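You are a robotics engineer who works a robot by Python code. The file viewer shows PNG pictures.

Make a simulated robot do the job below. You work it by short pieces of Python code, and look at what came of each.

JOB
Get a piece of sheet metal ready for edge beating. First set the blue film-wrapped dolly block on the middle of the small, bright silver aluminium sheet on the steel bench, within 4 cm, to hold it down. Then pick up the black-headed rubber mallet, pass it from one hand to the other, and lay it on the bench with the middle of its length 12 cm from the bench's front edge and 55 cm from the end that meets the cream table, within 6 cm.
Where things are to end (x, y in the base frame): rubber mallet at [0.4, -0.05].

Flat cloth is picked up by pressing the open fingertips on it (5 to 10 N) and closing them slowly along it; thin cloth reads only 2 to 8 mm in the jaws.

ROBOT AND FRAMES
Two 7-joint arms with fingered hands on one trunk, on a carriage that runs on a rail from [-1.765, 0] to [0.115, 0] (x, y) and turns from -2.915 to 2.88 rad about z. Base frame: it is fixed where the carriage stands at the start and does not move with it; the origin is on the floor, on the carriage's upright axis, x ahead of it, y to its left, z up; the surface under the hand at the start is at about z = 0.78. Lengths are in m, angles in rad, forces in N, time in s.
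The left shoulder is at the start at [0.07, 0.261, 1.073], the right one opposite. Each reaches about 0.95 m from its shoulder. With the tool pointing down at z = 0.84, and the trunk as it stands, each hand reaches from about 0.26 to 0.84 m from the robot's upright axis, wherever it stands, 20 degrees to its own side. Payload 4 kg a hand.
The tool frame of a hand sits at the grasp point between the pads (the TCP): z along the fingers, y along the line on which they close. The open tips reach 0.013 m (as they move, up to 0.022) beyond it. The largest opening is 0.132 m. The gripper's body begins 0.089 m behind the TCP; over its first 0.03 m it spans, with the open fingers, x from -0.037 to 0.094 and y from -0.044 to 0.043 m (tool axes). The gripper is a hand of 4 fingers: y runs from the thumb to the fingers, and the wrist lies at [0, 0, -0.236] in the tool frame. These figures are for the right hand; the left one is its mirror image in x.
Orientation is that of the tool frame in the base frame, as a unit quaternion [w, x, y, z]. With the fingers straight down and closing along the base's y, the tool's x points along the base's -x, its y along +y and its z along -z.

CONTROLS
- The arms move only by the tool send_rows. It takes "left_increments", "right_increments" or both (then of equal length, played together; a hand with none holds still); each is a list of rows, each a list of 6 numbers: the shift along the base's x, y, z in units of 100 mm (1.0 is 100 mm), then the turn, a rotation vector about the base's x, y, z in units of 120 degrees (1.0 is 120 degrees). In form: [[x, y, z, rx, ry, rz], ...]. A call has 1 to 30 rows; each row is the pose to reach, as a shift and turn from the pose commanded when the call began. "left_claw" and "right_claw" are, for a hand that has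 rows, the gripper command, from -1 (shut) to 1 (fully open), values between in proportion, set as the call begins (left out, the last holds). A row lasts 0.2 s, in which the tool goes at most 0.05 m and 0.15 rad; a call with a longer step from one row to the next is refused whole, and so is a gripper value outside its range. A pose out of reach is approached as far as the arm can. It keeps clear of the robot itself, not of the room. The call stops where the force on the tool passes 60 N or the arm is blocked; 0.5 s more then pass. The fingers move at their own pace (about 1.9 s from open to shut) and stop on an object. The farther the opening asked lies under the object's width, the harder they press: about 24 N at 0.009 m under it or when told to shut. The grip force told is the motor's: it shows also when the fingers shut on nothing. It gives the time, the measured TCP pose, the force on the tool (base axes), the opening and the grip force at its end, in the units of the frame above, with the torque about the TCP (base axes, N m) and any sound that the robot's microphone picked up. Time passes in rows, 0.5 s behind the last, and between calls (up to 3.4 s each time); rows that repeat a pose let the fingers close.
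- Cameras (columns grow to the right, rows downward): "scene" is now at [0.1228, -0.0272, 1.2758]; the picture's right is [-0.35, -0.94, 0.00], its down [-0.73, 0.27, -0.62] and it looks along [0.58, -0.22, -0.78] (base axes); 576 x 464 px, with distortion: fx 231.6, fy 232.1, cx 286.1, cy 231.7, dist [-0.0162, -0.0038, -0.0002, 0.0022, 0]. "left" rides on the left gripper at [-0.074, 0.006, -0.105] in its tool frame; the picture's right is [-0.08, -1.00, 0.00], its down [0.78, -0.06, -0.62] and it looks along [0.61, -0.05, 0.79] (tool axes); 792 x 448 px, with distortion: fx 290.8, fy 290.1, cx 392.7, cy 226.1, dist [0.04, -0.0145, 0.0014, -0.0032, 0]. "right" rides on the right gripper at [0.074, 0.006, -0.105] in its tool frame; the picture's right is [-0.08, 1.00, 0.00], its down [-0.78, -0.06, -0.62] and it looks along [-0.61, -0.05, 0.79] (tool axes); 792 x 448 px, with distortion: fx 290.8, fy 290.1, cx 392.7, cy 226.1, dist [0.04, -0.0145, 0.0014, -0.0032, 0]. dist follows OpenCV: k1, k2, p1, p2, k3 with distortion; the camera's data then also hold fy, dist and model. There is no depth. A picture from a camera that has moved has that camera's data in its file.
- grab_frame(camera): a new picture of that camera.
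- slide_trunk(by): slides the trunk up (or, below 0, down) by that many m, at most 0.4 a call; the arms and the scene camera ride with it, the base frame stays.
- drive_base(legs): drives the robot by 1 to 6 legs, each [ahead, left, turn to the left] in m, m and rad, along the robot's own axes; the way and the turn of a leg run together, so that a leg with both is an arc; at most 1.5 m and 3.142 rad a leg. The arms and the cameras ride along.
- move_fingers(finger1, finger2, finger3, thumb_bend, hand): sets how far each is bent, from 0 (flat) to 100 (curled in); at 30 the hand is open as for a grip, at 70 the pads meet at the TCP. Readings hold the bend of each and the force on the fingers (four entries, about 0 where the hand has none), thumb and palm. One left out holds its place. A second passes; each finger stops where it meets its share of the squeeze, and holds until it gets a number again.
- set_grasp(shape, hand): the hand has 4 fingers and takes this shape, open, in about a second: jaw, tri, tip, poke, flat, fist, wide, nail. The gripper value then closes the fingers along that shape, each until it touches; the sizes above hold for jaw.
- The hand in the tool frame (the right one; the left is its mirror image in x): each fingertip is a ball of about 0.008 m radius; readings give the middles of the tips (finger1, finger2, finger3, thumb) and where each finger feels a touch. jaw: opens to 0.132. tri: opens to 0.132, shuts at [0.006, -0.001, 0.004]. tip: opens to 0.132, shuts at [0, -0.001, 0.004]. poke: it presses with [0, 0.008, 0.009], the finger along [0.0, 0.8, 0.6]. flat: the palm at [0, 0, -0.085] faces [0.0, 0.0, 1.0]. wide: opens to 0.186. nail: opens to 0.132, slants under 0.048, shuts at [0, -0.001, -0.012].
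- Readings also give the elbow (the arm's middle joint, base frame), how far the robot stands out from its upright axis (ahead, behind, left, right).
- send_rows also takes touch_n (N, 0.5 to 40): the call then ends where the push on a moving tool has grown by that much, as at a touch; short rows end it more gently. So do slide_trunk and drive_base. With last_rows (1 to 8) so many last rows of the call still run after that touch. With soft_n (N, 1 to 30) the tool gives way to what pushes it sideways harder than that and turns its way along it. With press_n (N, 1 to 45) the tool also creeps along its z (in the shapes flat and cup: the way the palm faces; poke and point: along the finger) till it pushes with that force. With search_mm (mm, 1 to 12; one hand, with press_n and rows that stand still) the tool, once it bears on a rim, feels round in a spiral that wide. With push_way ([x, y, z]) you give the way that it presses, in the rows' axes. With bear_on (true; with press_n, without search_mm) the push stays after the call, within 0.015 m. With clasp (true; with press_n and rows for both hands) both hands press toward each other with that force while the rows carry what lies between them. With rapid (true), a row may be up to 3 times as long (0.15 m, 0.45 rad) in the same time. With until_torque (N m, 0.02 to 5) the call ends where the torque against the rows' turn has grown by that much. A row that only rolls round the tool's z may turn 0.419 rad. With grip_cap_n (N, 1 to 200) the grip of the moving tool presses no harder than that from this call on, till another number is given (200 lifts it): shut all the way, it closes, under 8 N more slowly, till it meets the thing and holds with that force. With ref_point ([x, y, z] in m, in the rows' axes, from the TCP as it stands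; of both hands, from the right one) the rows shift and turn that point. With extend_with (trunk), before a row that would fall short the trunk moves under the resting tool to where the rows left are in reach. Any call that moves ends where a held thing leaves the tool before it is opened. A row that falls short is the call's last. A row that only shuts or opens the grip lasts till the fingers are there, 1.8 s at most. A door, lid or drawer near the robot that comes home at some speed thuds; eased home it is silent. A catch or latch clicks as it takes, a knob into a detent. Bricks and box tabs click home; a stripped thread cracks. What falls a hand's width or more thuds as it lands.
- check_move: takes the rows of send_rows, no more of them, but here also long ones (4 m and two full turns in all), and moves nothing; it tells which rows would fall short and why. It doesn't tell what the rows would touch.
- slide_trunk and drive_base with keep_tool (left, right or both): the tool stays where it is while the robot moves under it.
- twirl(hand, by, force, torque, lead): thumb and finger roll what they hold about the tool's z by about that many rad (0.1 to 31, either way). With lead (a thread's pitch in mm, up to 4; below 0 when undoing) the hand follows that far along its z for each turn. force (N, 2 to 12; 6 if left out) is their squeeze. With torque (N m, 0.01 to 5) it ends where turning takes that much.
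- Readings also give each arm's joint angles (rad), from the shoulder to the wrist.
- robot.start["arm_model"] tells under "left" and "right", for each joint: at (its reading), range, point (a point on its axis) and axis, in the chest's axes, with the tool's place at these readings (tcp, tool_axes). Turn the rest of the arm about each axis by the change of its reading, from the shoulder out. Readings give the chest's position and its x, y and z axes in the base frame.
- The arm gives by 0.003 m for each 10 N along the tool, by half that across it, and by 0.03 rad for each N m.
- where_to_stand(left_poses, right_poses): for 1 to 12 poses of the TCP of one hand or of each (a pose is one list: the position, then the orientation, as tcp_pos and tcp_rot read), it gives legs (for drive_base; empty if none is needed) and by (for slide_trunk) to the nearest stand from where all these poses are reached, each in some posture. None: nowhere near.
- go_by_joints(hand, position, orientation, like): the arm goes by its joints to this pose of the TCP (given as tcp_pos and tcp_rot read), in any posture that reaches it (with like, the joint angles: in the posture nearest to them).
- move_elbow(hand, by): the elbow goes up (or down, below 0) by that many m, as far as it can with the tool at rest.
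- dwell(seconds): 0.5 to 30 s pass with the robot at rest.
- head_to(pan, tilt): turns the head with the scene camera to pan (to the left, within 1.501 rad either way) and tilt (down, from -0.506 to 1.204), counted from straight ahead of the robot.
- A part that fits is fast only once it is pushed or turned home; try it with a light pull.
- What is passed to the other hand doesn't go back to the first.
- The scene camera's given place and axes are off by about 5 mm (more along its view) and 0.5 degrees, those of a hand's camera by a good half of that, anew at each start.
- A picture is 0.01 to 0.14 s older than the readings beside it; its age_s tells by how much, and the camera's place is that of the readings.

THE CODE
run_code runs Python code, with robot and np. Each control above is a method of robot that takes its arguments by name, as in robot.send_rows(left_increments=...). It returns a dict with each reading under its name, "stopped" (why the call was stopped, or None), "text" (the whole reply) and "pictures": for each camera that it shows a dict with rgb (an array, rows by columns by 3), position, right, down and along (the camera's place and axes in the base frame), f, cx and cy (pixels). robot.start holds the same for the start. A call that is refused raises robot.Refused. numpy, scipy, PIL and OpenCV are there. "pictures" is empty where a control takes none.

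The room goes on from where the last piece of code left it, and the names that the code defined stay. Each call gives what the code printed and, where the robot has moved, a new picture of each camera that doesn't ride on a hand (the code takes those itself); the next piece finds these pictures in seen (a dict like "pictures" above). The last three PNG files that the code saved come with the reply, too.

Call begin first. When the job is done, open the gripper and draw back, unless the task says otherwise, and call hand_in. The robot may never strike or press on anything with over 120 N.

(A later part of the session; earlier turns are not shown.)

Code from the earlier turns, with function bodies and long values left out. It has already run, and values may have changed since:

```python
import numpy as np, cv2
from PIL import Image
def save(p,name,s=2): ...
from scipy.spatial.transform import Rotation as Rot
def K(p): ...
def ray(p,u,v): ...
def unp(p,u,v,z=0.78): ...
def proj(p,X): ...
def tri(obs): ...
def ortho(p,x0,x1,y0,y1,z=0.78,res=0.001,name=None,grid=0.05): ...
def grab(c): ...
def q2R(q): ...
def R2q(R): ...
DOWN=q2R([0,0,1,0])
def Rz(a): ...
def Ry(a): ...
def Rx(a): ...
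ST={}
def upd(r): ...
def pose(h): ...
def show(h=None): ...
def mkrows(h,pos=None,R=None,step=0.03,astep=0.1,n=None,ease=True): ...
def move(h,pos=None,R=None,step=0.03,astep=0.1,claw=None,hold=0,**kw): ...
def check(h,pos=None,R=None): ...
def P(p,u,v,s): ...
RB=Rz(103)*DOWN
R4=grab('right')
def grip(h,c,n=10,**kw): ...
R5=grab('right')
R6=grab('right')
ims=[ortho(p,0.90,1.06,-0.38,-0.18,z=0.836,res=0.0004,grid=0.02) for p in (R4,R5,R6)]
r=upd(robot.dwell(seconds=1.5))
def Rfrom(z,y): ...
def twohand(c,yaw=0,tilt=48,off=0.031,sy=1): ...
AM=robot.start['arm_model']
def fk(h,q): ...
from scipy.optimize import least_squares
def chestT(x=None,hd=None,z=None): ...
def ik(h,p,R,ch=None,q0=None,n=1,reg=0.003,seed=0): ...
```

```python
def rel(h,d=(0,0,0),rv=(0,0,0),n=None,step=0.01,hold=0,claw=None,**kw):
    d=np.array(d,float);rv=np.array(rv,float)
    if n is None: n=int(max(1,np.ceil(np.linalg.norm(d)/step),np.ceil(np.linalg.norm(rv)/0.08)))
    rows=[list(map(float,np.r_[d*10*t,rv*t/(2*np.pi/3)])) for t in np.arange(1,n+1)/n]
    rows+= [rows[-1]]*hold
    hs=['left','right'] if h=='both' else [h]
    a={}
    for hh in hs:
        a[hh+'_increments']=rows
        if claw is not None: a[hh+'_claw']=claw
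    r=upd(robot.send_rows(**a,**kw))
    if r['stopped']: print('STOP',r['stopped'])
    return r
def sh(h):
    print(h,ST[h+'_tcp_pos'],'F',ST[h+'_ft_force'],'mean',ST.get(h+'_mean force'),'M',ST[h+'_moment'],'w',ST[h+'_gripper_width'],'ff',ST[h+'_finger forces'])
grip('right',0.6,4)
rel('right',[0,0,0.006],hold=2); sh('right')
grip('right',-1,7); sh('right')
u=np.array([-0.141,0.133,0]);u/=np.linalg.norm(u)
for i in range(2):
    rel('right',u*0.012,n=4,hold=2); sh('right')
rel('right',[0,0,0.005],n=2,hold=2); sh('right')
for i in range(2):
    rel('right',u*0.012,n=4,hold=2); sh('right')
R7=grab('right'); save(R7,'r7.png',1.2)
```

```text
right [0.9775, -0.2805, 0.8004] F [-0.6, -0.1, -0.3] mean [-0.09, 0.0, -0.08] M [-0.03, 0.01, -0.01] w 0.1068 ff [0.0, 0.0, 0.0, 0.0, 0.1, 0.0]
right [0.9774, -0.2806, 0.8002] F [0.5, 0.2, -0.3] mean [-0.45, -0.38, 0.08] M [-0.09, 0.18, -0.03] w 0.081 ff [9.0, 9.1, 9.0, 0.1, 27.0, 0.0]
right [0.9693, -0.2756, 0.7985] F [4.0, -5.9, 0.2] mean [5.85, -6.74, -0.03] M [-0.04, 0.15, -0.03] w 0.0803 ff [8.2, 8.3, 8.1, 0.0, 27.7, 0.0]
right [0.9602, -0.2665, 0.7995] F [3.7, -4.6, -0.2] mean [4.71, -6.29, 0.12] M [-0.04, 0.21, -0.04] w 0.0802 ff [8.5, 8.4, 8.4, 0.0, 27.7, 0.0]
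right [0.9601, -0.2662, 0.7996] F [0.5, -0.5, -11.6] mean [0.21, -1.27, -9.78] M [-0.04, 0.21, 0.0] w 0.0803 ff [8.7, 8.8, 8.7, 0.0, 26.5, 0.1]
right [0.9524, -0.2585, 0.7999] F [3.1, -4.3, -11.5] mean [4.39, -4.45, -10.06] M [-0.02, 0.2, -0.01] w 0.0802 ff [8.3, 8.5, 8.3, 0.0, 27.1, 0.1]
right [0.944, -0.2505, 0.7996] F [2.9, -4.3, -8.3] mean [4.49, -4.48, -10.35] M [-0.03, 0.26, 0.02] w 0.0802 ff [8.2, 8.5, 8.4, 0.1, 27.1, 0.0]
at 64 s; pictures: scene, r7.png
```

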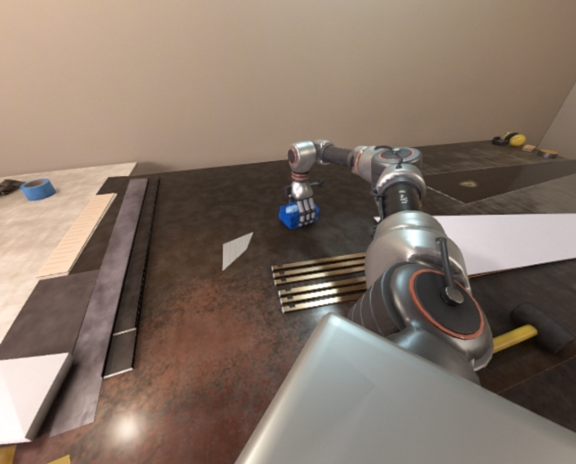

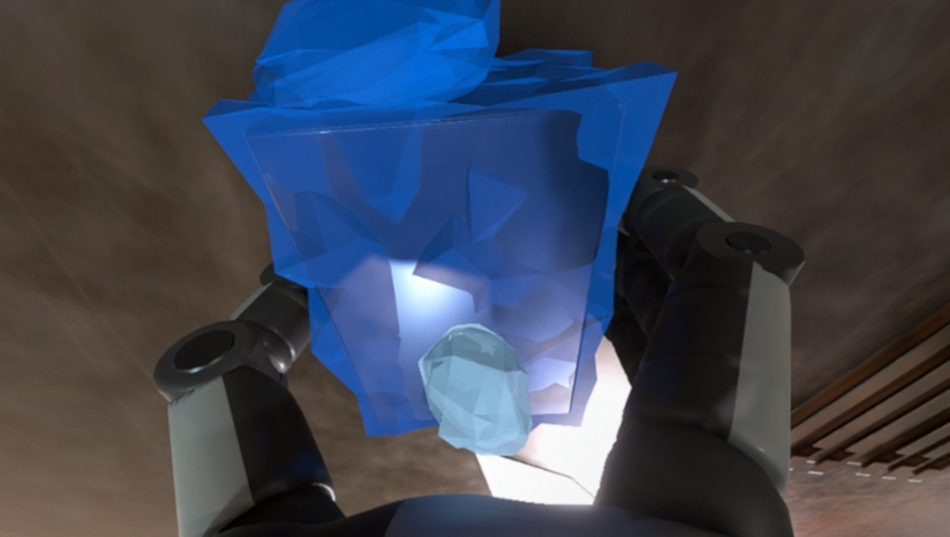

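```python
p0,_=pose('right'); d=np.array([0.825,-0.135,0])-p0; d[2]=0
for i in range(3):
    r=rel('right',d/3,rv=[0,0,np.radians(-16/3)],step=0.005,hold=1); sh('right')
    if r['stopped']: break
show('right'); print(ST['right_fingertips'])
R8=grab('right'); save(R8,'r8.png',1.2)
```

```text
right [0.9041, -0.211, 0.8005] F [4.4, -5.3, -11.0] mean [4.49, -4.48, -10.35] M [-0.02, 0.31, 0.09] w 0.0796 ff [7.9, 8.0, 8.4, 0.0, 28.2, 0.0]
right [0.8652, -0.173, 0.8014] F [3.2, -5.6, -9.3] mean [4.49, -4.48, -10.35] M [0.0, 0.29, 0.02] w 0.0796 ff [8.3, 8.0, 8.7, 0.0, 28.0, 0.0]
right [0.8249, -0.1349, 0.8009] F [3.0, -4.2, -9.1] mean [4.49, -4.48, -10.35] M [0.01, 0.21, 0.07] w 0.0793 ff [8.4, 8.1, 8.6, 0.1, 28.7, 0.1]
right pos [0.8249, -0.1349, 0.8009] rot [-0.002, -0.689, 0.725, -0.001] F [3.0, -4.2, -9.1] M [0.01, 0.21, 0.07] w 0.0793 gf 24.3 ff [8.4, 8.1, 8.6, 0.1, 28.7, 0.1] q [1.838, 1.482, -1.957, 1.546, -1.546, 1.457, 0.827] el [0.6113, -0.3876, 1.077]
stopped None t 72.6 base [0.0999, -0.0025, 0.714] chest [0.1018, -0.0013, 1.0721]
[[0.0235, 0.0471, 0.0061], [0.0005, 0.0481, 0.0052], [-0.023, 0.0477, 0.0047], [0.0002, -0.053, 0.004]]
at 73 s; pictures: scene, r8.png
```

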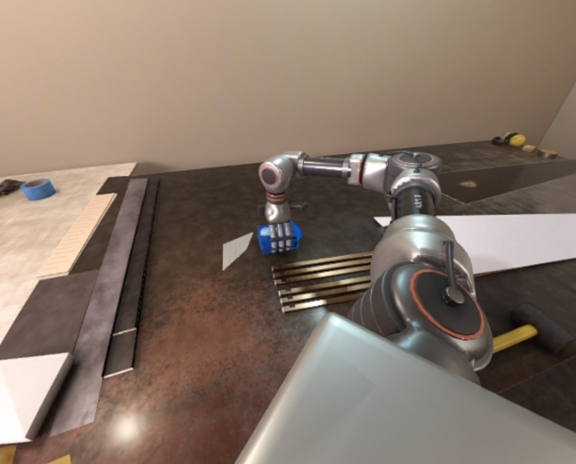

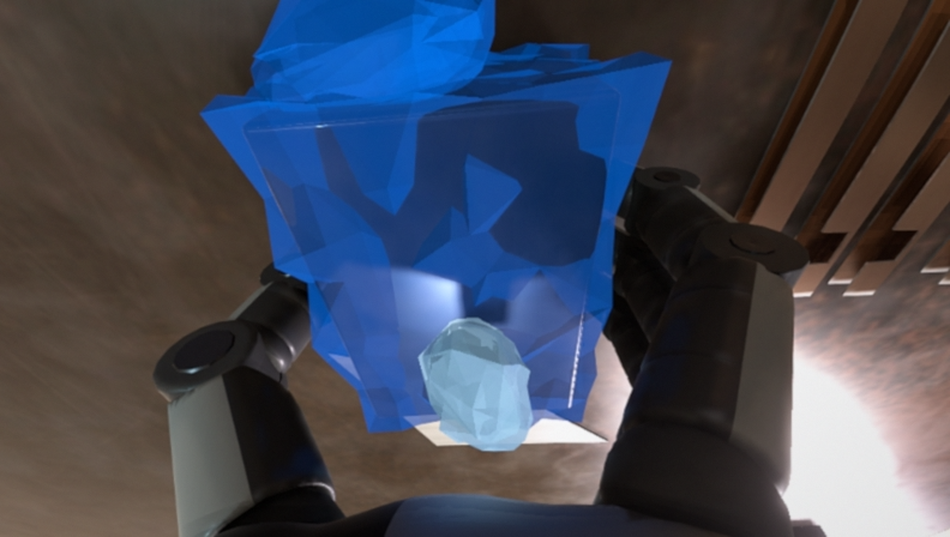

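```python
rel('right',[0.001,-0.001,-0.004],n=2,hold=2); sh('right')
grip('right',0.75,5); sh('right')
rel('right',[0,0,0.10],step=0.015,hold=1); sh('right')
R9=grab('right'); 
move('right',[0.83,-0.12,0.98],Rz(87)*DOWN,claw=1); R10=grab('right'); save(R10,'r10.png',1.5)
c=ortho(R9,0.74,0.92,-0.22,-0.04,z=0.836,res=0.0004,grid=0.02); d=ortho(R10,0.74,0.92,-0.22,-0.04,z=0.836,res=0.0004,grid=0.02)
e=ortho(R10,0.74,0.92,-0.09,0.09,z=0.78,res=0.0004,grid=0.02)
Image.fromarray(np.hstack([c,d,e])).save('o.png')
```

```text
right [0.8244, -0.1351, 0.8013] F [1.8, -1.0, -0.6] mean [1.34, -1.64, 0.33] M [-0.03, 0.23, 0.01] w 0.0794 ff [8.2, 8.4, 8.6, 0.0, 27.1, 0.1]
right [0.8243, -0.1352, 0.8013] F [0.1, 0.1, -1.2] mean [0.39, 0.01, 0.0] M [-0.01, 0.03, 0.01] w 0.115 ff [0.0, 0.0, 0.1, 0.0, 0.0, 0.0]
right [0.8239, -0.1347, 0.9012] F [0.2, 0.3, 0.3] mean [0.39, 0.01, 0.0] M [0.0, -0.02, -0.04] w 0.1151 ff [0.1, 0.0, 0.0, 0.1, 0.0, 0.0]
at 79 s; pictures: scene, r10.png, o.png
```

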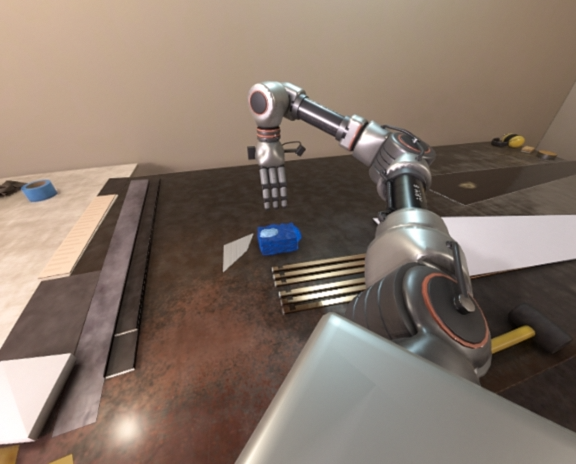

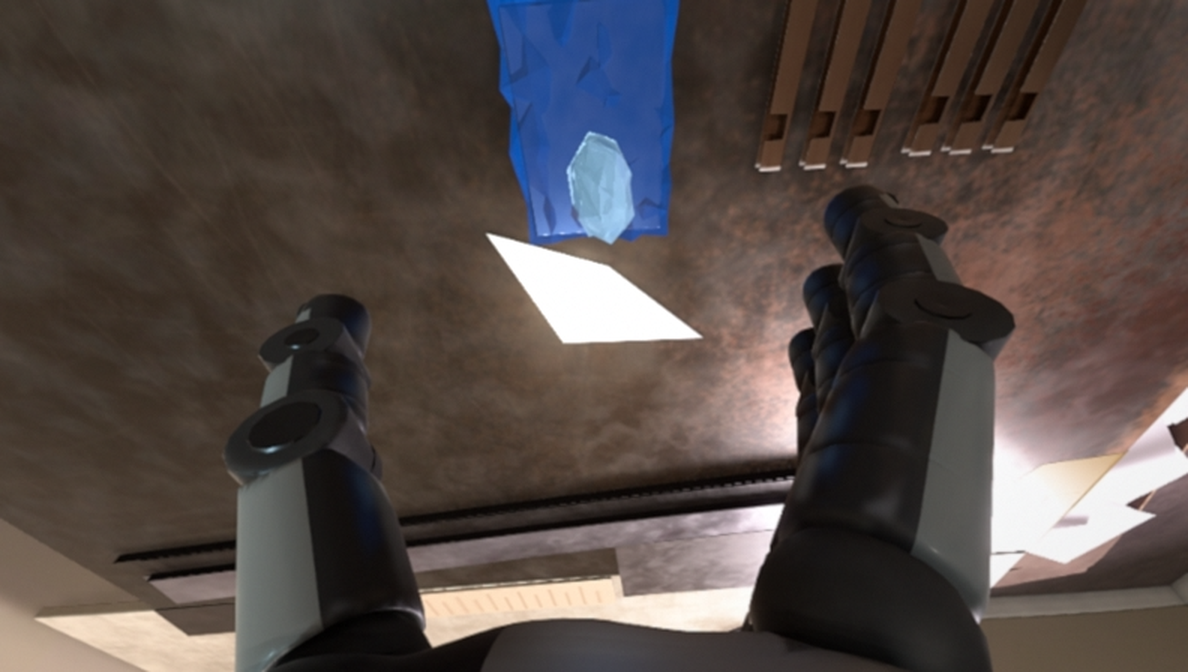

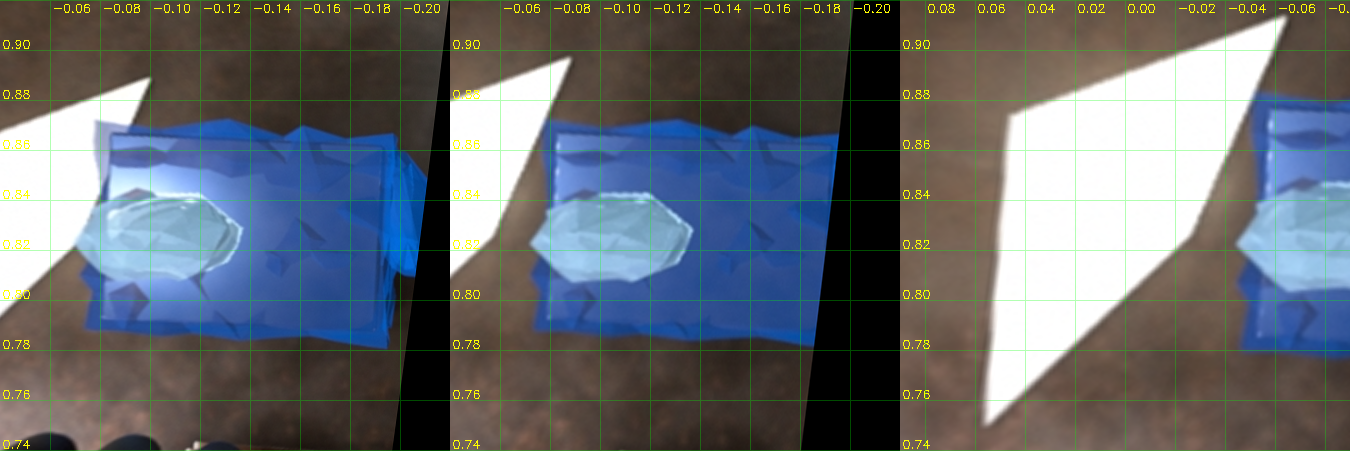

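```python
poly=np.array([(0.874,0.046),(0.914,-0.064),(0.826,-0.027),(0.749,0.056)],np.float32)
m=cv2.moments(poly*1000); print(m['m10']/m['m00'],m['m01']/m['m00'],cv2.minAreaRect(poly*1000))
move('right',[0.80,-0.05,1.0],Rz(100)*DOWN)
r=upd(robot.drive_base(legs=[[0,0,-0.714],[0.012,0,0]])); print(r['text'][-300:])
r=upd(robot.drive_base(legs=[[0,0,-0.06]])); 
upd(robot.head_to(pan=0.0,tilt=0.7)); show()
```

```text
841.663296826734 6.578208368435833 ((848.1738891601562, 11.46844482421875), (84.83736419677734, 200.1914520263672), 42.85240936279297)
, -0.6066, 1.1386]
trunk travel left (down, up): [-0.552, 0.388]
robot x, y, heading: [0.1124, 0.0019, -0.002]
stands out: [0.739, 2.087, 0.49, 0.671]
chest position: [0.1112, -0.0002, 1.0749]
chest axes: [[1.0, -0.0048, 0.0006], [0.0048, 1.0, 0.0], [-0.0006, 0.0, 1.0]]
head pan, tilt: [-1.0, 0.651]
left pos [0.763, 0.1602, 1.0108] rot [0.0, 0.032, 0.999, 0.0] F [-0.1, 0.7, 0.0] M [0.02, 0.0, -0.02] w 0.1319 gf 0.0 ff [0.0, 0.1, 0.0, 0.0, 0.0, 0.0] q [1.717, 0.494, -1.307, 1.108, -1.602, 1.927, -0.944] el [0.5457, 0.387, 1.1321]
right pos [0.576, -0.5281, 0.999] rot [-0.002, -0.464, 0.886, -0.001] F [0.7, 0.3, -0.8] M [0.02, -0.02, 0.02] w 0.1318 gf 0.1 ff [0.1, 0.1, 0.0, 0.0, 0.0, 0.0] q [2.047, 1.258, -1.737, 1.503, -1.449, 1.869, 0.792] el [0.2752, -0.6199, 1.1376]
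stopped None t 85.8 base [0.1117, -0.0014, -0.063] chest [0.1122, -0.0013, 1.0739]
at 86 s; pictures: scene
```

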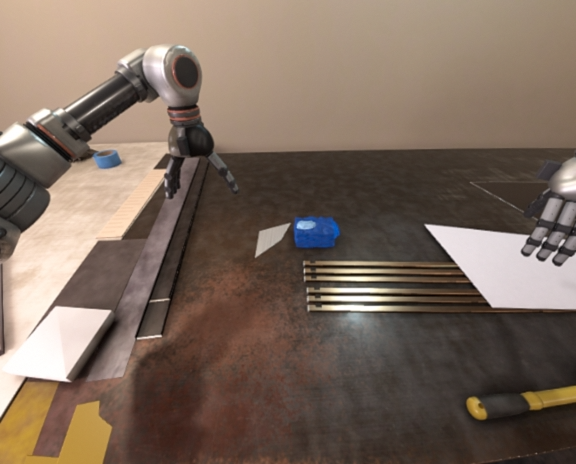

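```python
def chk2(pl,RL,pr,RR,n=20):
    r=robot.check_move(left_increments=mkrows('left',pl,RL,n=n),right_increments=mkrows('right',pr,RR,n=n)); print(r['text']); return r
BC=np.array([0.827,-0.137,0.811])
(pl,RL),(pr,RR)=twohand(BC,yaw=-2.7,tilt=40,off=0.036,sy=-1)
print(ik('left',pl,RL)[0]); print(ik('right',pr,RR)[0])
pl0=pl-RL.apply([0,0,0.10]); pr0=pr-RR.apply([0,0,0.10])
print(pl0,pr0)
print(ik('left',pl0,RL)[0]); print(ik('right',pr0,RR)[0])
chk2(pl0,RL,pr0,RR)
chk2(pl,RL,pr,RR)
```

```text
(np.float64(0.0), np.float64(0.49), array([ 1.28,  0.08, -1.14,  0.59, -1.42,  1.25,  0.35]), array([0.559, 0.234, 0.978]))
(np.float64(0.0), np.float64(0.7), array([ 1.35,  0.44, -1.45,  0.74, -1.03,  1.29,  0.13]), array([ 0.499, -0.418,  1.   ]))
[ 0.83172378 -0.03683256  0.88760444] [ 0.82227622 -0.23716744  0.88760444]
(np.float64(0.0), np.float64(0.64), array([ 1.36,  0.24, -1.13,  0.75, -1.37,  1.37,  0.42]), array([0.565, 0.293, 1.009]))
(np.float64(0.0), np.float64(0.57), array([ 1.46,  0.53, -1.45,  0.73, -0.99,  1.43,  0.12]), array([ 0.489, -0.451,  1.04 ]))
every row is in reach
left fingertips at the last pose, as now bent (base frame): [[0.758, -0.018, 0.869], [0.757, -0.036, 0.884], [0.756, -0.053, 0.898], [0.907, -0.042, 0.884]]
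right fingertips at the last pose, as now bent (base frame): [[0.748, -0.247, 0.869], [0.748, -0.23, 0.884], [0.749, -0.212, 0.899], [0.898, -0.238, 0.885]]
every row is in reach
left fingertips at the last pose, as now bent (base frame): [[0.755, -0.082, 0.792], [0.754, -0.1, 0.807], [0.753, -0.117, 0.822], [0.904, -0.106, 0.808]]
right fingertips at the last pose, as now bent (base frame): [[0.751, -0.183, 0.793], [0.751, -0.165, 0.807], [0.752, -0.148, 0.822], [0.901, -0.173, 0.808]]
at 86 s; pictures: scene
```

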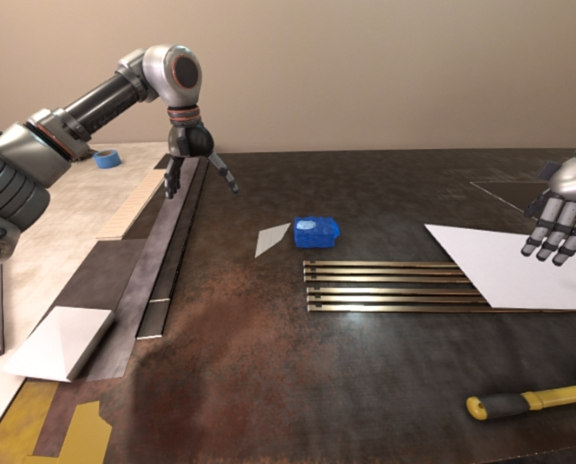

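```python
def move2(pl,RL,pr,RR,step=0.03,astep=0.1,hold=0,claw=None,**kw):
    n=max(len(mkrows('left',pl,RL,step,astep)),len(mkrows('right',pr,RR,step,astep)))
    assert n+hold<=30,n
    a=mkrows('left',pl,RL,n=n);b=mkrows('right',pr,RR,n=n)
    a+=[a[-1]]*hold;b+=[b[-1]]*hold
    if claw is not None: kw.update(left_claw=claw,right_claw=claw)
    r=upd(robot.send_rows(left_increments=a,right_increments=b,**kw))
    if r['stopped']: print('STOP',r['stopped'])
    return r
move2(pl0+[0,0,0.02],RL,pr0+[0,0,0.02],RR,claw=0.75)
move2(pl0,RL,pr0,RR,hold=2); show()
L11=grab('left');R11=grab('right')
Image.fromarray(np.vstack([L11['rgb'],R11['rgb']]).astype(np.uint8)).save('h.png')
c=ortho(L11,0.74,0.92,-0.23,-0.03,z=0.836,res=0.0004,grid=0.02); d=ortho(R11,0.74,0.92,-0.23,-0.03,z=0.836,res=0.0004,grid=0.02)
Image.fromarray(np.hstack([c,d])).save('o.png')
```

```text
left pos [0.8308, -0.0392, 0.8881] rot [-0.248, -0.647, 0.68, -0.239] F [-0.4, 0.2, 0.5] M [-0.03, 0.01, 0.0] w 0.1154 gf 0.0 ff [0.0, 0.0, 0.0, 0.1, 0.1, 0.0] q [1.396, 0.264, -1.269, 0.766, -1.239, 1.304, 0.414] el [0.5651, 0.3033, 1.0226]
right pos [0.8242, -0.2367, 0.8874] rot [0.251, -0.648, 0.68, 0.234] F [-0.9, -0.2, 0.3] M [0.02, -0.02, 0.01] w 0.1134 gf 0.0 ff [0.0, 0.0, 0.1, 0.0, 0.1, 0.0] q [1.478, 0.541, -1.522, 0.735, -0.929, 1.405, 0.098] el [0.4885, -0.4495, 1.049]
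stopped None t 91.0 base [0.1117, -0.0014, -0.063] chest [0.1122, -0.0003, 1.0768]
at 91 s; pictures: scene, h.png, o.png
```

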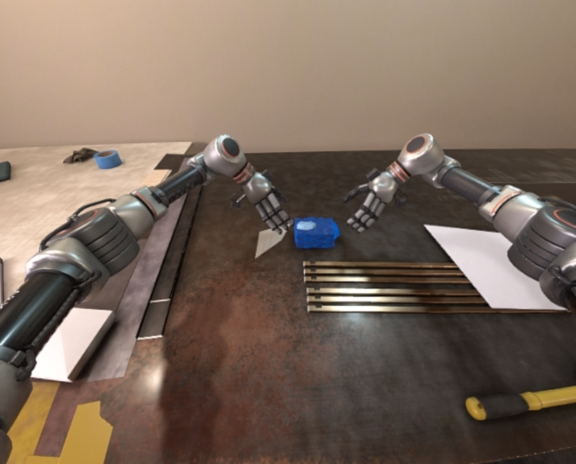

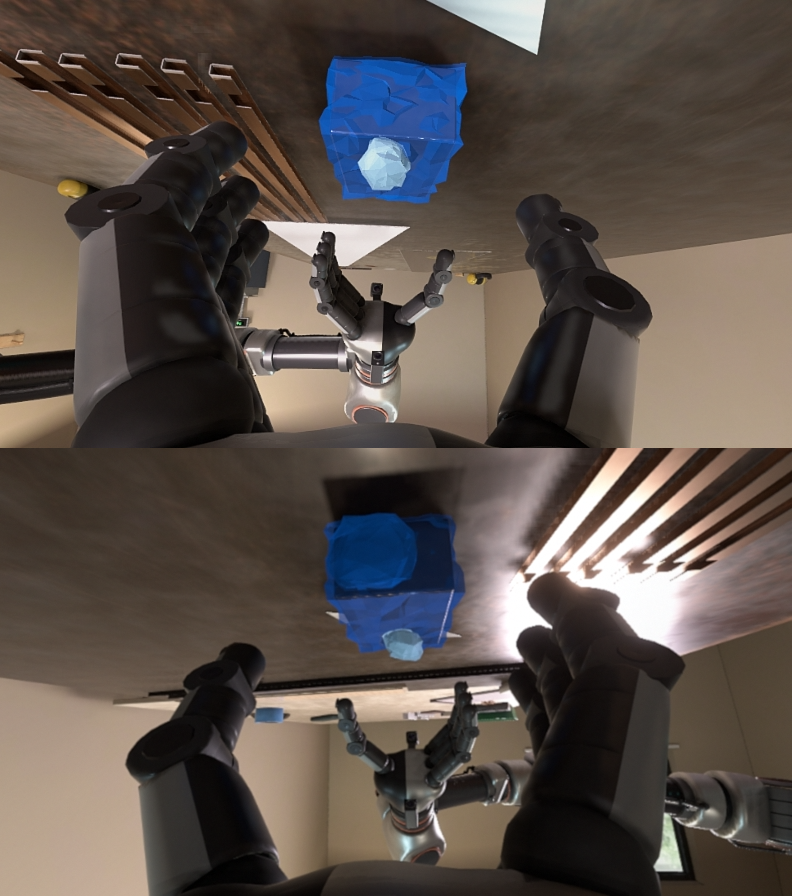

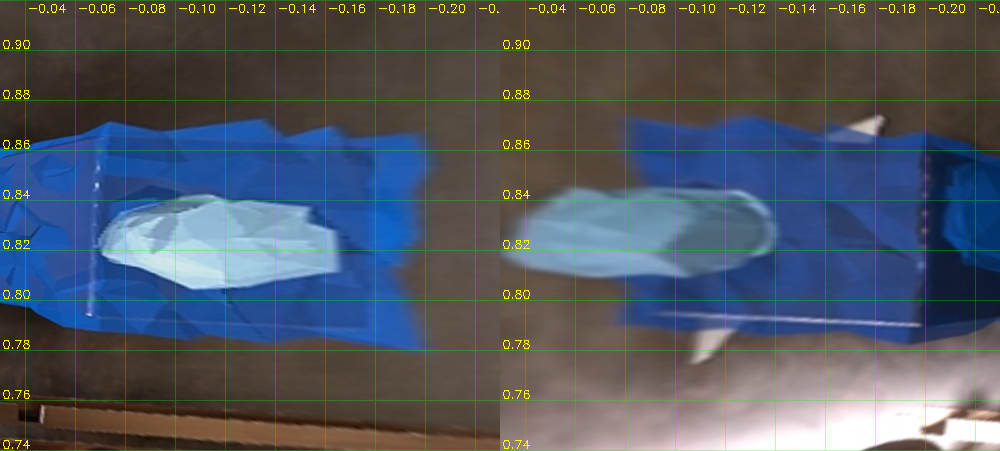

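```python
BC=np.array([0.827,-0.135,0.8105])
(pl,RL),(pr,RR)=twohand(BC,yaw=-2.7,tilt=40,off=0.036,sy=-1)
move2(pl-RL.apply([0,0,0.012]),RL,pr-RR.apply([0,0,0.012]),RR,step=0.01,touch_n=4); sh('left');sh('right')
if not ST['stopped']:
    move2(pl,RL,pr,RR,step=0.004,touch_n=4); sh('left');sh('right')
print(pl,pr)
def hands(name='h.png'):
    a=grab('left');b=grab('right')
    Image.fromarray(np.vstack([a['rgb'],b['rgb']]).astype(np.uint8)).save(name); return a,b
L12,R12=hands()
```

```text
left [0.8283, -0.0889, 0.8183] F [0.8, -0.2, -0.6] mean [0.12, -0.1, -0.05] M [0.03, -0.02, -0.03] w 0.1154 ff [0.0, 0.0, 0.1, 0.0, 0.0, 0.0]
right [0.8227, -0.1802, 0.8203] F [-0.7, 0.2, -0.2] mean [-0.04, -0.37, 0.37] M [0.01, 0.01, 0.02] w 0.1134 ff [0.0, 0.0, 0.0, 0.0, 0.1, 0.0]
left [0.8288, -0.1001, 0.8111] F [0.5, -0.2, 0.7] mean [0.12, -0.1, -0.05] M [0.0, -0.01, 0.02] w 0.1154 ff [0.1, 0.0, 0.1, 0.0, 0.0, 0.0]
right [0.8259, -0.1716, 0.8104] F [0.1, 0.1, 1.0] mean [-0.04, -0.37, 0.37] M [-0.01, -0.02, 0.01] w 0.1134 ff [0.1, 0.0, 0.0, 0.0, 0.0, 0.0]
[ 0.82869583 -0.09903996  0.8105    ] [ 0.82530417 -0.17096004  0.8105    ]
at 96 s; pictures: scene, h.png
```

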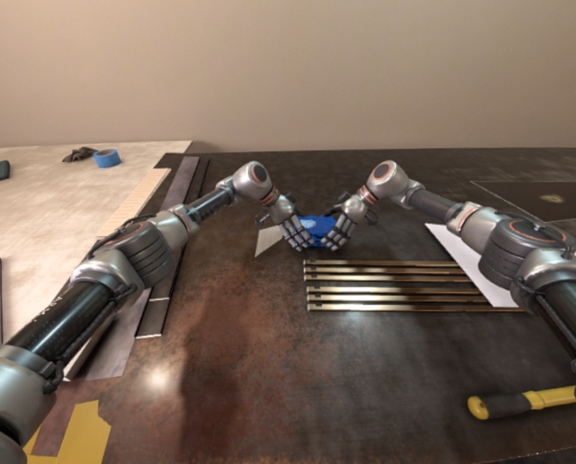

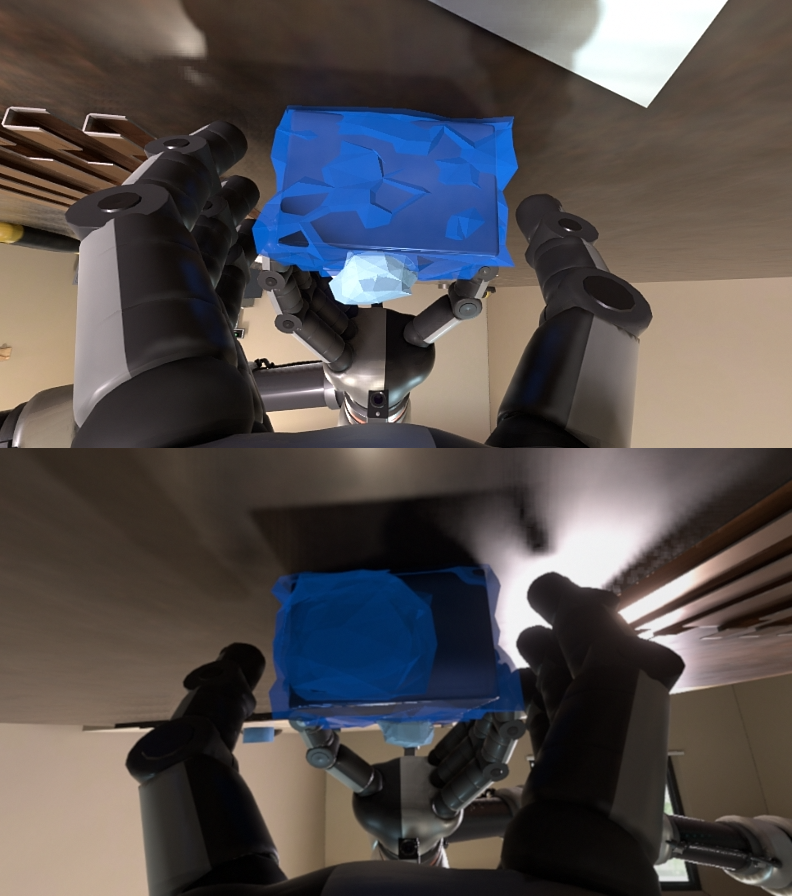

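```python
rel('both',n=1,hold=8,claw=-1); sh('left'); sh('right'); print(ST.get('left_touch'),ST.get('right_touch'))
for i in range(3):
    rel('both',[0,0,0.004],n=2,hold=2); sh('left'); sh('right')
```

```text
left [0.8288, -0.1003, 0.8112] F [0.6, -0.5, 0.3] mean [-0.16, -0.21, 0.09] M [0.05, 0.01, -0.05] w 0.0807 ff [8.1, 7.8, 7.7, 0.0, 23.8, 0.0]
right [0.8259, -0.1719, 0.8105] F [0.1, -0.1, -0.7] mean [-0.38, -0.11, 0.12] M [0.01, -0.02, -0.01] w 0.0825 ff [7.5, 7.0, 7.5, 0.0, 21.9, 0.0]
[[-0.0224, 0.0422, 0.005], [0.0004, 0.0443, 0.0052], [0.0222, 0.0435, 0.0049], [0.0001, -0.0447, 0.004]] [[0.0234, 0.0446, 0.006], [0.0006, 0.0446, 0.0053], [-0.0233, 0.0443, 0.0048], [0.0001, -0.0444, 0.0041]]
left [0.8291, -0.0999, 0.8123] F [-4.9, 1.6, -5.8] mean [-3.89, 1.74, -6.89] M [-0.03, 0.02, 0.0] w 0.0813 ff [9.7, 8.3, 8.2, 0.0, 21.8, 0.0]
right [0.8263, -0.1716, 0.8111] F [0.8, -3.8, -8.3] mean [-1.19, -2.6, -7.91] M [-0.02, -0.08, -0.01] w 0.0822 ff [7.6, 7.0, 7.5, 0.0, 22.6, 0.0]
left [0.8304, -0.0996, 0.8116] F [-1.6, 1.0, -13.4] mean [-2.51, 1.76, -11.43] M [-0.05, -0.04, -0.06] w 0.0813 ff [9.1, 7.8, 7.6, 0.0, 22.8, 0.0]
right [0.8271, -0.172, 0.8118] F [-1.7, -3.3, -13.1] mean [-1.2, -2.86, -12.86] M [-0.02, -0.12, -0.06] w 0.0825 ff [8.0, 7.5, 7.9, 0.1, 21.3, 0.0]
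left [0.8304, -0.1005, 0.8145] F [-0.3, 2.5, -18.3] mean [-0.2, 2.82, -17.63] M [0.02, 0.05, -0.04] w 0.0808 ff [8.7, 7.7, 7.6, 0.0, 23.7, 0.1]
right [0.8293, -0.1717, 0.8122] F [0.8, -3.2, -17.8] mean [0.26, -3.06, -17.63] M [-0.01, -0.02, 0.01] w 0.0824 ff [7.7, 7.3, 7.7, 0.0, 22.6, 0.0]
at 103 s; pictures: scene
```

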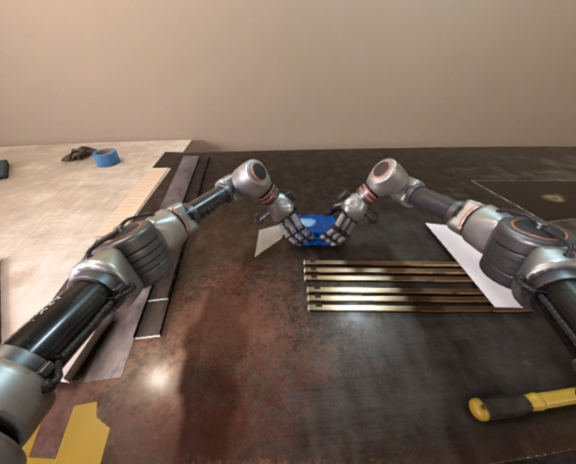

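```python
def rel2(dl,dr,n,hold=0,prof=False,**kw):
    ts=np.arange(1,n+1)/n
    if prof: ts=0.5-0.5*np.cos(np.pi*ts)
    a=[list(map(float,np.r_[np.array(dl)*10*t,0,0,0])) for t in ts];b=[list(map(float,np.r_[np.array(dr)*10*t,0,0,0])) for t in ts]
    r=upd(robot.send_rows(left_increments=a+[a[-1]]*hold,right_increments=b+[b[-1]]*hold,**kw))
    if r['stopped']: print('STOP',r['stopped'])
    return r
rel2([0,0.0005,0.007],[0,-0.0005,0.009],4,hold=2); sh('left'); sh('right')
L13,R13=hands()
```

```text
left [0.8321, -0.1007, 0.8275] F [1.5, -2.5, -15.5] mean [1.07, -1.41, -15.33] M [-0.02, 0.05, -0.03] w 0.0808 ff [8.2, 7.6, 7.7, 0.1, 24.7, 0.0]
right [0.8282, -0.1725, 0.8252] F [-0.9, 1.5, -19.8] mean [-1.48, 2.33, -19.45] M [-0.08, 0.01, 0.12] w 0.0827 ff [8.2, 7.5, 7.8, 0.0, 22.0, 0.0]
at 104 s; pictures: scene, h.png
```

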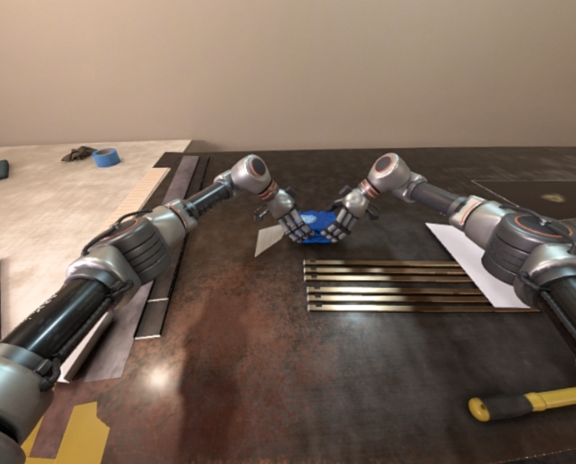

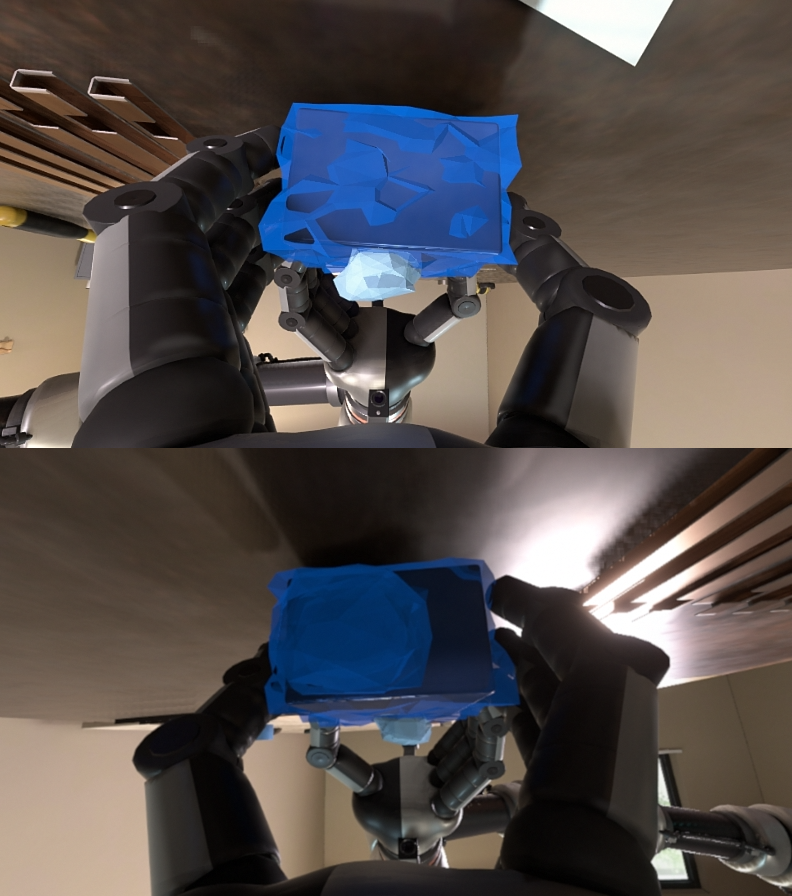

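```python
rel2([0.008,0.140,0.0],[0.008,0.1405,-0.0005],18,hold=2,prof=True); sh('left'); sh('right')
L14,R14=hands()
```

```text
left [0.8371, 0.041, 0.8303] F [0.2, 1.8, -15.5] mean [0.21, 1.25, -15.39] M [-0.03, 0.02, -0.11] w 0.0809 ff [8.5, 7.8, 8.1, 0.0, 23.9, 0.0]
right [0.8344, -0.0303, 0.8304] F [1.0, -0.9, -19.1] mean [-0.61, -0.82, -20.11] M [-0.08, 0.02, 0.08] w 0.0823 ff [7.7, 7.4, 8.0, 0.1, 23.0, 0.0]
at 109 s; pictures: scene, h.png
```

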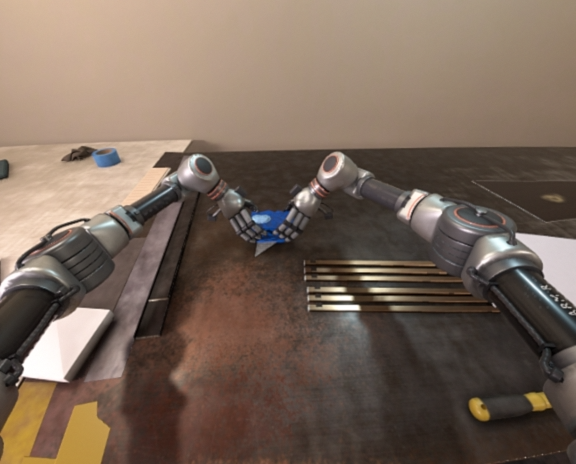

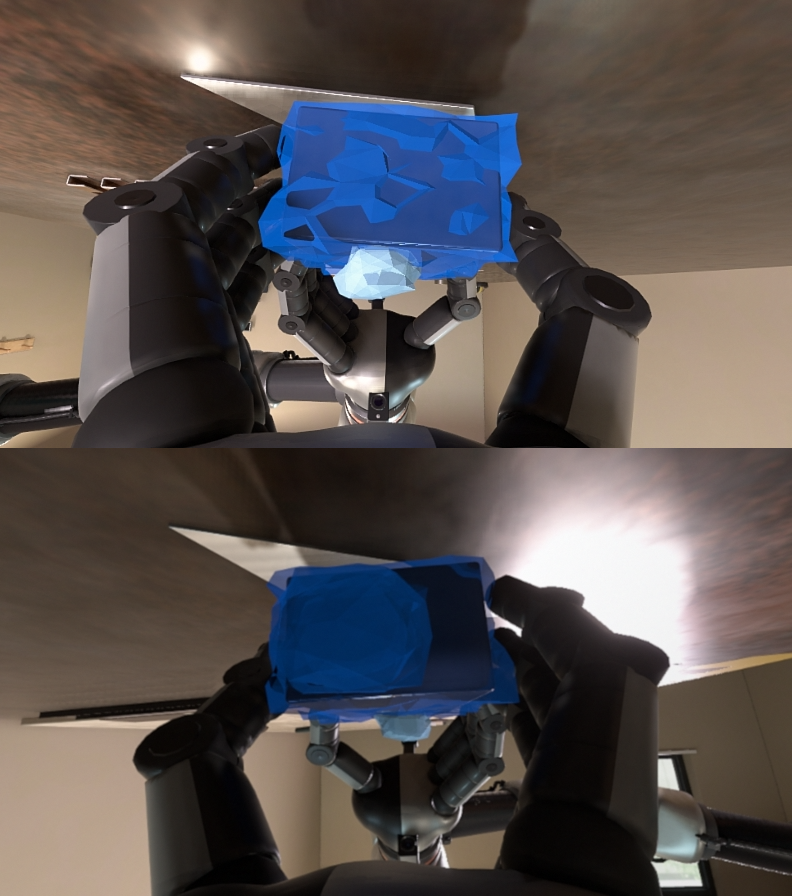

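```python
rel2([0.003,0,-0.010],[0.003,0,-0.010],5,hold=2); sh('left'); sh('right')
for i in range(8):
    fl,fr=ST['left_mean force'][2],ST['right_mean force'][2]
    if fl>-3 and fr>-3: break
    dl=-min(0.004,max(0,-fl*0.0004)); dr=-min(0.004,max(0,-fr*0.0004))
    rel2([0,0,dl],[0,0,dr],2,hold=2); sh('left'); sh('right')
```

```text
left [0.84, 0.0414, 0.8213] F [1.1, 0.6, -15.4] mean [1.29, 1.35, -16.13] M [-0.01, -0.05, -0.03] w 0.0809 ff [8.4, 7.6, 7.8, 0.0, 24.7, 0.0]
right [0.838, -0.0319, 0.8203] F [-2.4, -0.9, -19.5] mean [-0.73, -1.25, -19.34] M [-0.07, 0.04, 0.13] w 0.0823 ff [8.2, 7.8, 8.2, 0.0, 22.4, 0.0]
left [0.8381, 0.0402, 0.8159] F [-0.3, 1.8, -16.4] mean [0.02, 2.08, -16.69] M [-0.03, -0.02, -0.07] w 0.0809 ff [8.5, 7.9, 8.0, 0.0, 24.2, 0.0]
right [0.8366, -0.0314, 0.8163] F [0.2, -1.0, -20.1] mean [-0.09, -2.2, -19.52] M [-0.03, 0.04, 0.08] w 0.0823 ff [7.9, 7.5, 7.9, 0.0, 22.8, 0.0]
left [0.8398, 0.0413, 0.8146] F [3.1, -1.3, -9.9] mean [2.73, -0.53, -10.29] M [0.07, 0.08, -0.04] w 0.0807 ff [8.1, 7.4, 7.4, 0.0, 25.3, 0.0]
right [0.8373, -0.0315, 0.8143] F [-0.8, 0.3, -15.8] mean [-1.25, 0.28, -16.4] M [0.03, 0.12, 0.1] w 0.0823 ff [8.1, 7.5, 8.1, 0.0, 22.4, 0.0]
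left [0.8396, 0.0412, 0.8143] F [2.5, -2.4, -1.7] mean [2.13, -2.06, -1.59] M [0.04, 0.14, -0.09] w 0.0806 ff [8.2, 7.4, 7.4, 0.1, 25.4, 0.1]
right [0.8364, -0.032, 0.8143] F [3.7, 1.8, -8.3] mean [3.11, 1.05, -8.66] M [0.01, 0.18, 0.09] w 0.0823 ff [7.2, 6.6, 7.4, 0.1, 24.6, 0.0]
left [0.8394, 0.0412, 0.8141] F [2.1, -0.9, 0.6] mean [3.1, -1.68, 1.01] M [0.05, 0.12, -0.09] w 0.0805 ff [8.4, 7.3, 7.2, 0.0, 26.2, 0.1]
right [0.8362, -0.032, 0.8141] F [3.6, -0.4, -5.3] mean [3.64, 1.35, -4.42] M [0.03, 0.16, 0.07] w 0.0822 ff [7.2, 6.7, 7.5, 0.1, 25.0, 0.0]
left [0.8391, 0.0405, 0.8149] F [3.3, -0.6, -0.5] mean [2.71, -1.4, 0.27] M [0.05, 0.12, -0.08] w 0.0805 ff [8.5, 7.2, 7.2, 0.1, 26.5, 0.0]
right [0.836, -0.032, 0.8139] F [1.8, 0.8, 1.0] mean [3.78, 1.21, 1.02] M [0.04, 0.22, 0.14] w 0.0822 ff [7.5, 7.1, 7.9, 0.1, 24.4, 0.0]
at 116 s; pictures: scene
```

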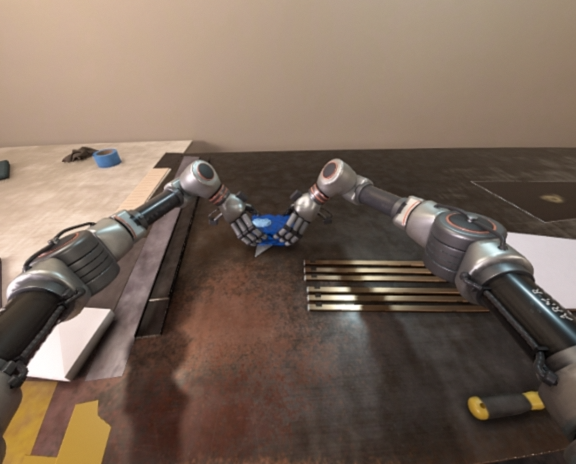

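```python
rel2([0.001,0,0],[0.001,0,0],1,hold=1)
rel('both',n=1,hold=5,claw=0.75); sh('left'); sh('right')
rel2(-RL.apply([0,0,0.11]),-RR.apply([0,0,0.11]),10,hold=1); sh('left'); sh('right')
L15,R15=hands()
move('left',[0.66,0.26,1.0],Rz(-60)*DOWN,claw=1)
move('right',[0.80,0.0,0.96],Rz(80)*DOWN,claw=1); show()
R16=grab('right'); save(R16,'r16.png',1.5)
S4=grab('scene')
c=ortho(R16,0.73,0.93,-0.1,0.1,z=0.834,res=0.0004,grid=0.02); d=ortho(R16,0.73,0.93,-0.1,0.1,z=0.78,res=0.0004,grid=0.02); e=ortho(S4,0.73,0.93,-0.1,0.1,z=0.78,res=0.0004,grid=0.02)
Image.fromarray(np.hstack([c,d,e])).save('o.png')
```

```text
left [0.841, 0.0415, 0.8122] F [-0.3, -0.4, 0.0] mean [-0.02, -0.29, -0.76] M [0.0, 0.02, 0.0] w 0.1153 ff [0.0, 0.1, 0.1, 0.0, 0.0, 0.0]
right [0.8389, -0.0315, 0.8135] F [0.2, 0.1, 0.9] mean [-0.14, 0.15, -1.33] M [0.02, 0.01, 0.01] w 0.1155 ff [0.0, 0.0, 0.0, 0.0, 0.0, 0.0]
left [0.8425, 0.1106, 0.8929] F [-0.3, -0.3, -0.5] mean [-0.02, -0.29, -0.76] M [0.0, 0.0, -0.01] w 0.1153 ff [0.0, 0.0, 0.0, 0.0, 0.0, 0.1]
right [0.835, -0.1007, 0.8887] F [-0.3, -0.1, 0.0] mean [-0.14, 0.15, -1.33] M [0.01, -0.01, -0.02] w 0.1155 ff [0.1, 0.1, 0.0, 0.0, 0.1, 0.0]
left pos [0.6624, 0.2618, 1.0003] rot [-0.002, 0.501, 0.866, 0.0] F [-1.1, 0.7, 0.8] M [0.0, -0.01, 0.01] w 0.1315 gf 0.1 ff [0.0, 0.0, 0.0, 0.1, 0.1, 0.1] q [1.766, 0.897, -1.449, 1.607, -1.435, 1.843, -1.817] el [0.4674, 0.5106, 1.1436]
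right pos [0.8012, -0.0002, 0.9609] rot [0.002, -0.643, 0.766, -0.003] F [-0.2, 0.0, -0.1] M [0.01, -0.03, 0.02] w 0.1318 gf 0.2 ff [0.0, 0.0, 0.1, 0.1, 0.1, 0.0] q [1.785, -0.208, -1.868, 0.347, -1.185, 1.649, 0.649] el [0.5217, -0.1789, 1.16]
stopped None t 130.9 base [0.1117, -0.0014, -0.063] chest [0.111, 0.0004, 1.0899]
at 131 s; pictures: scene, h.png, r16.png, o.png
```

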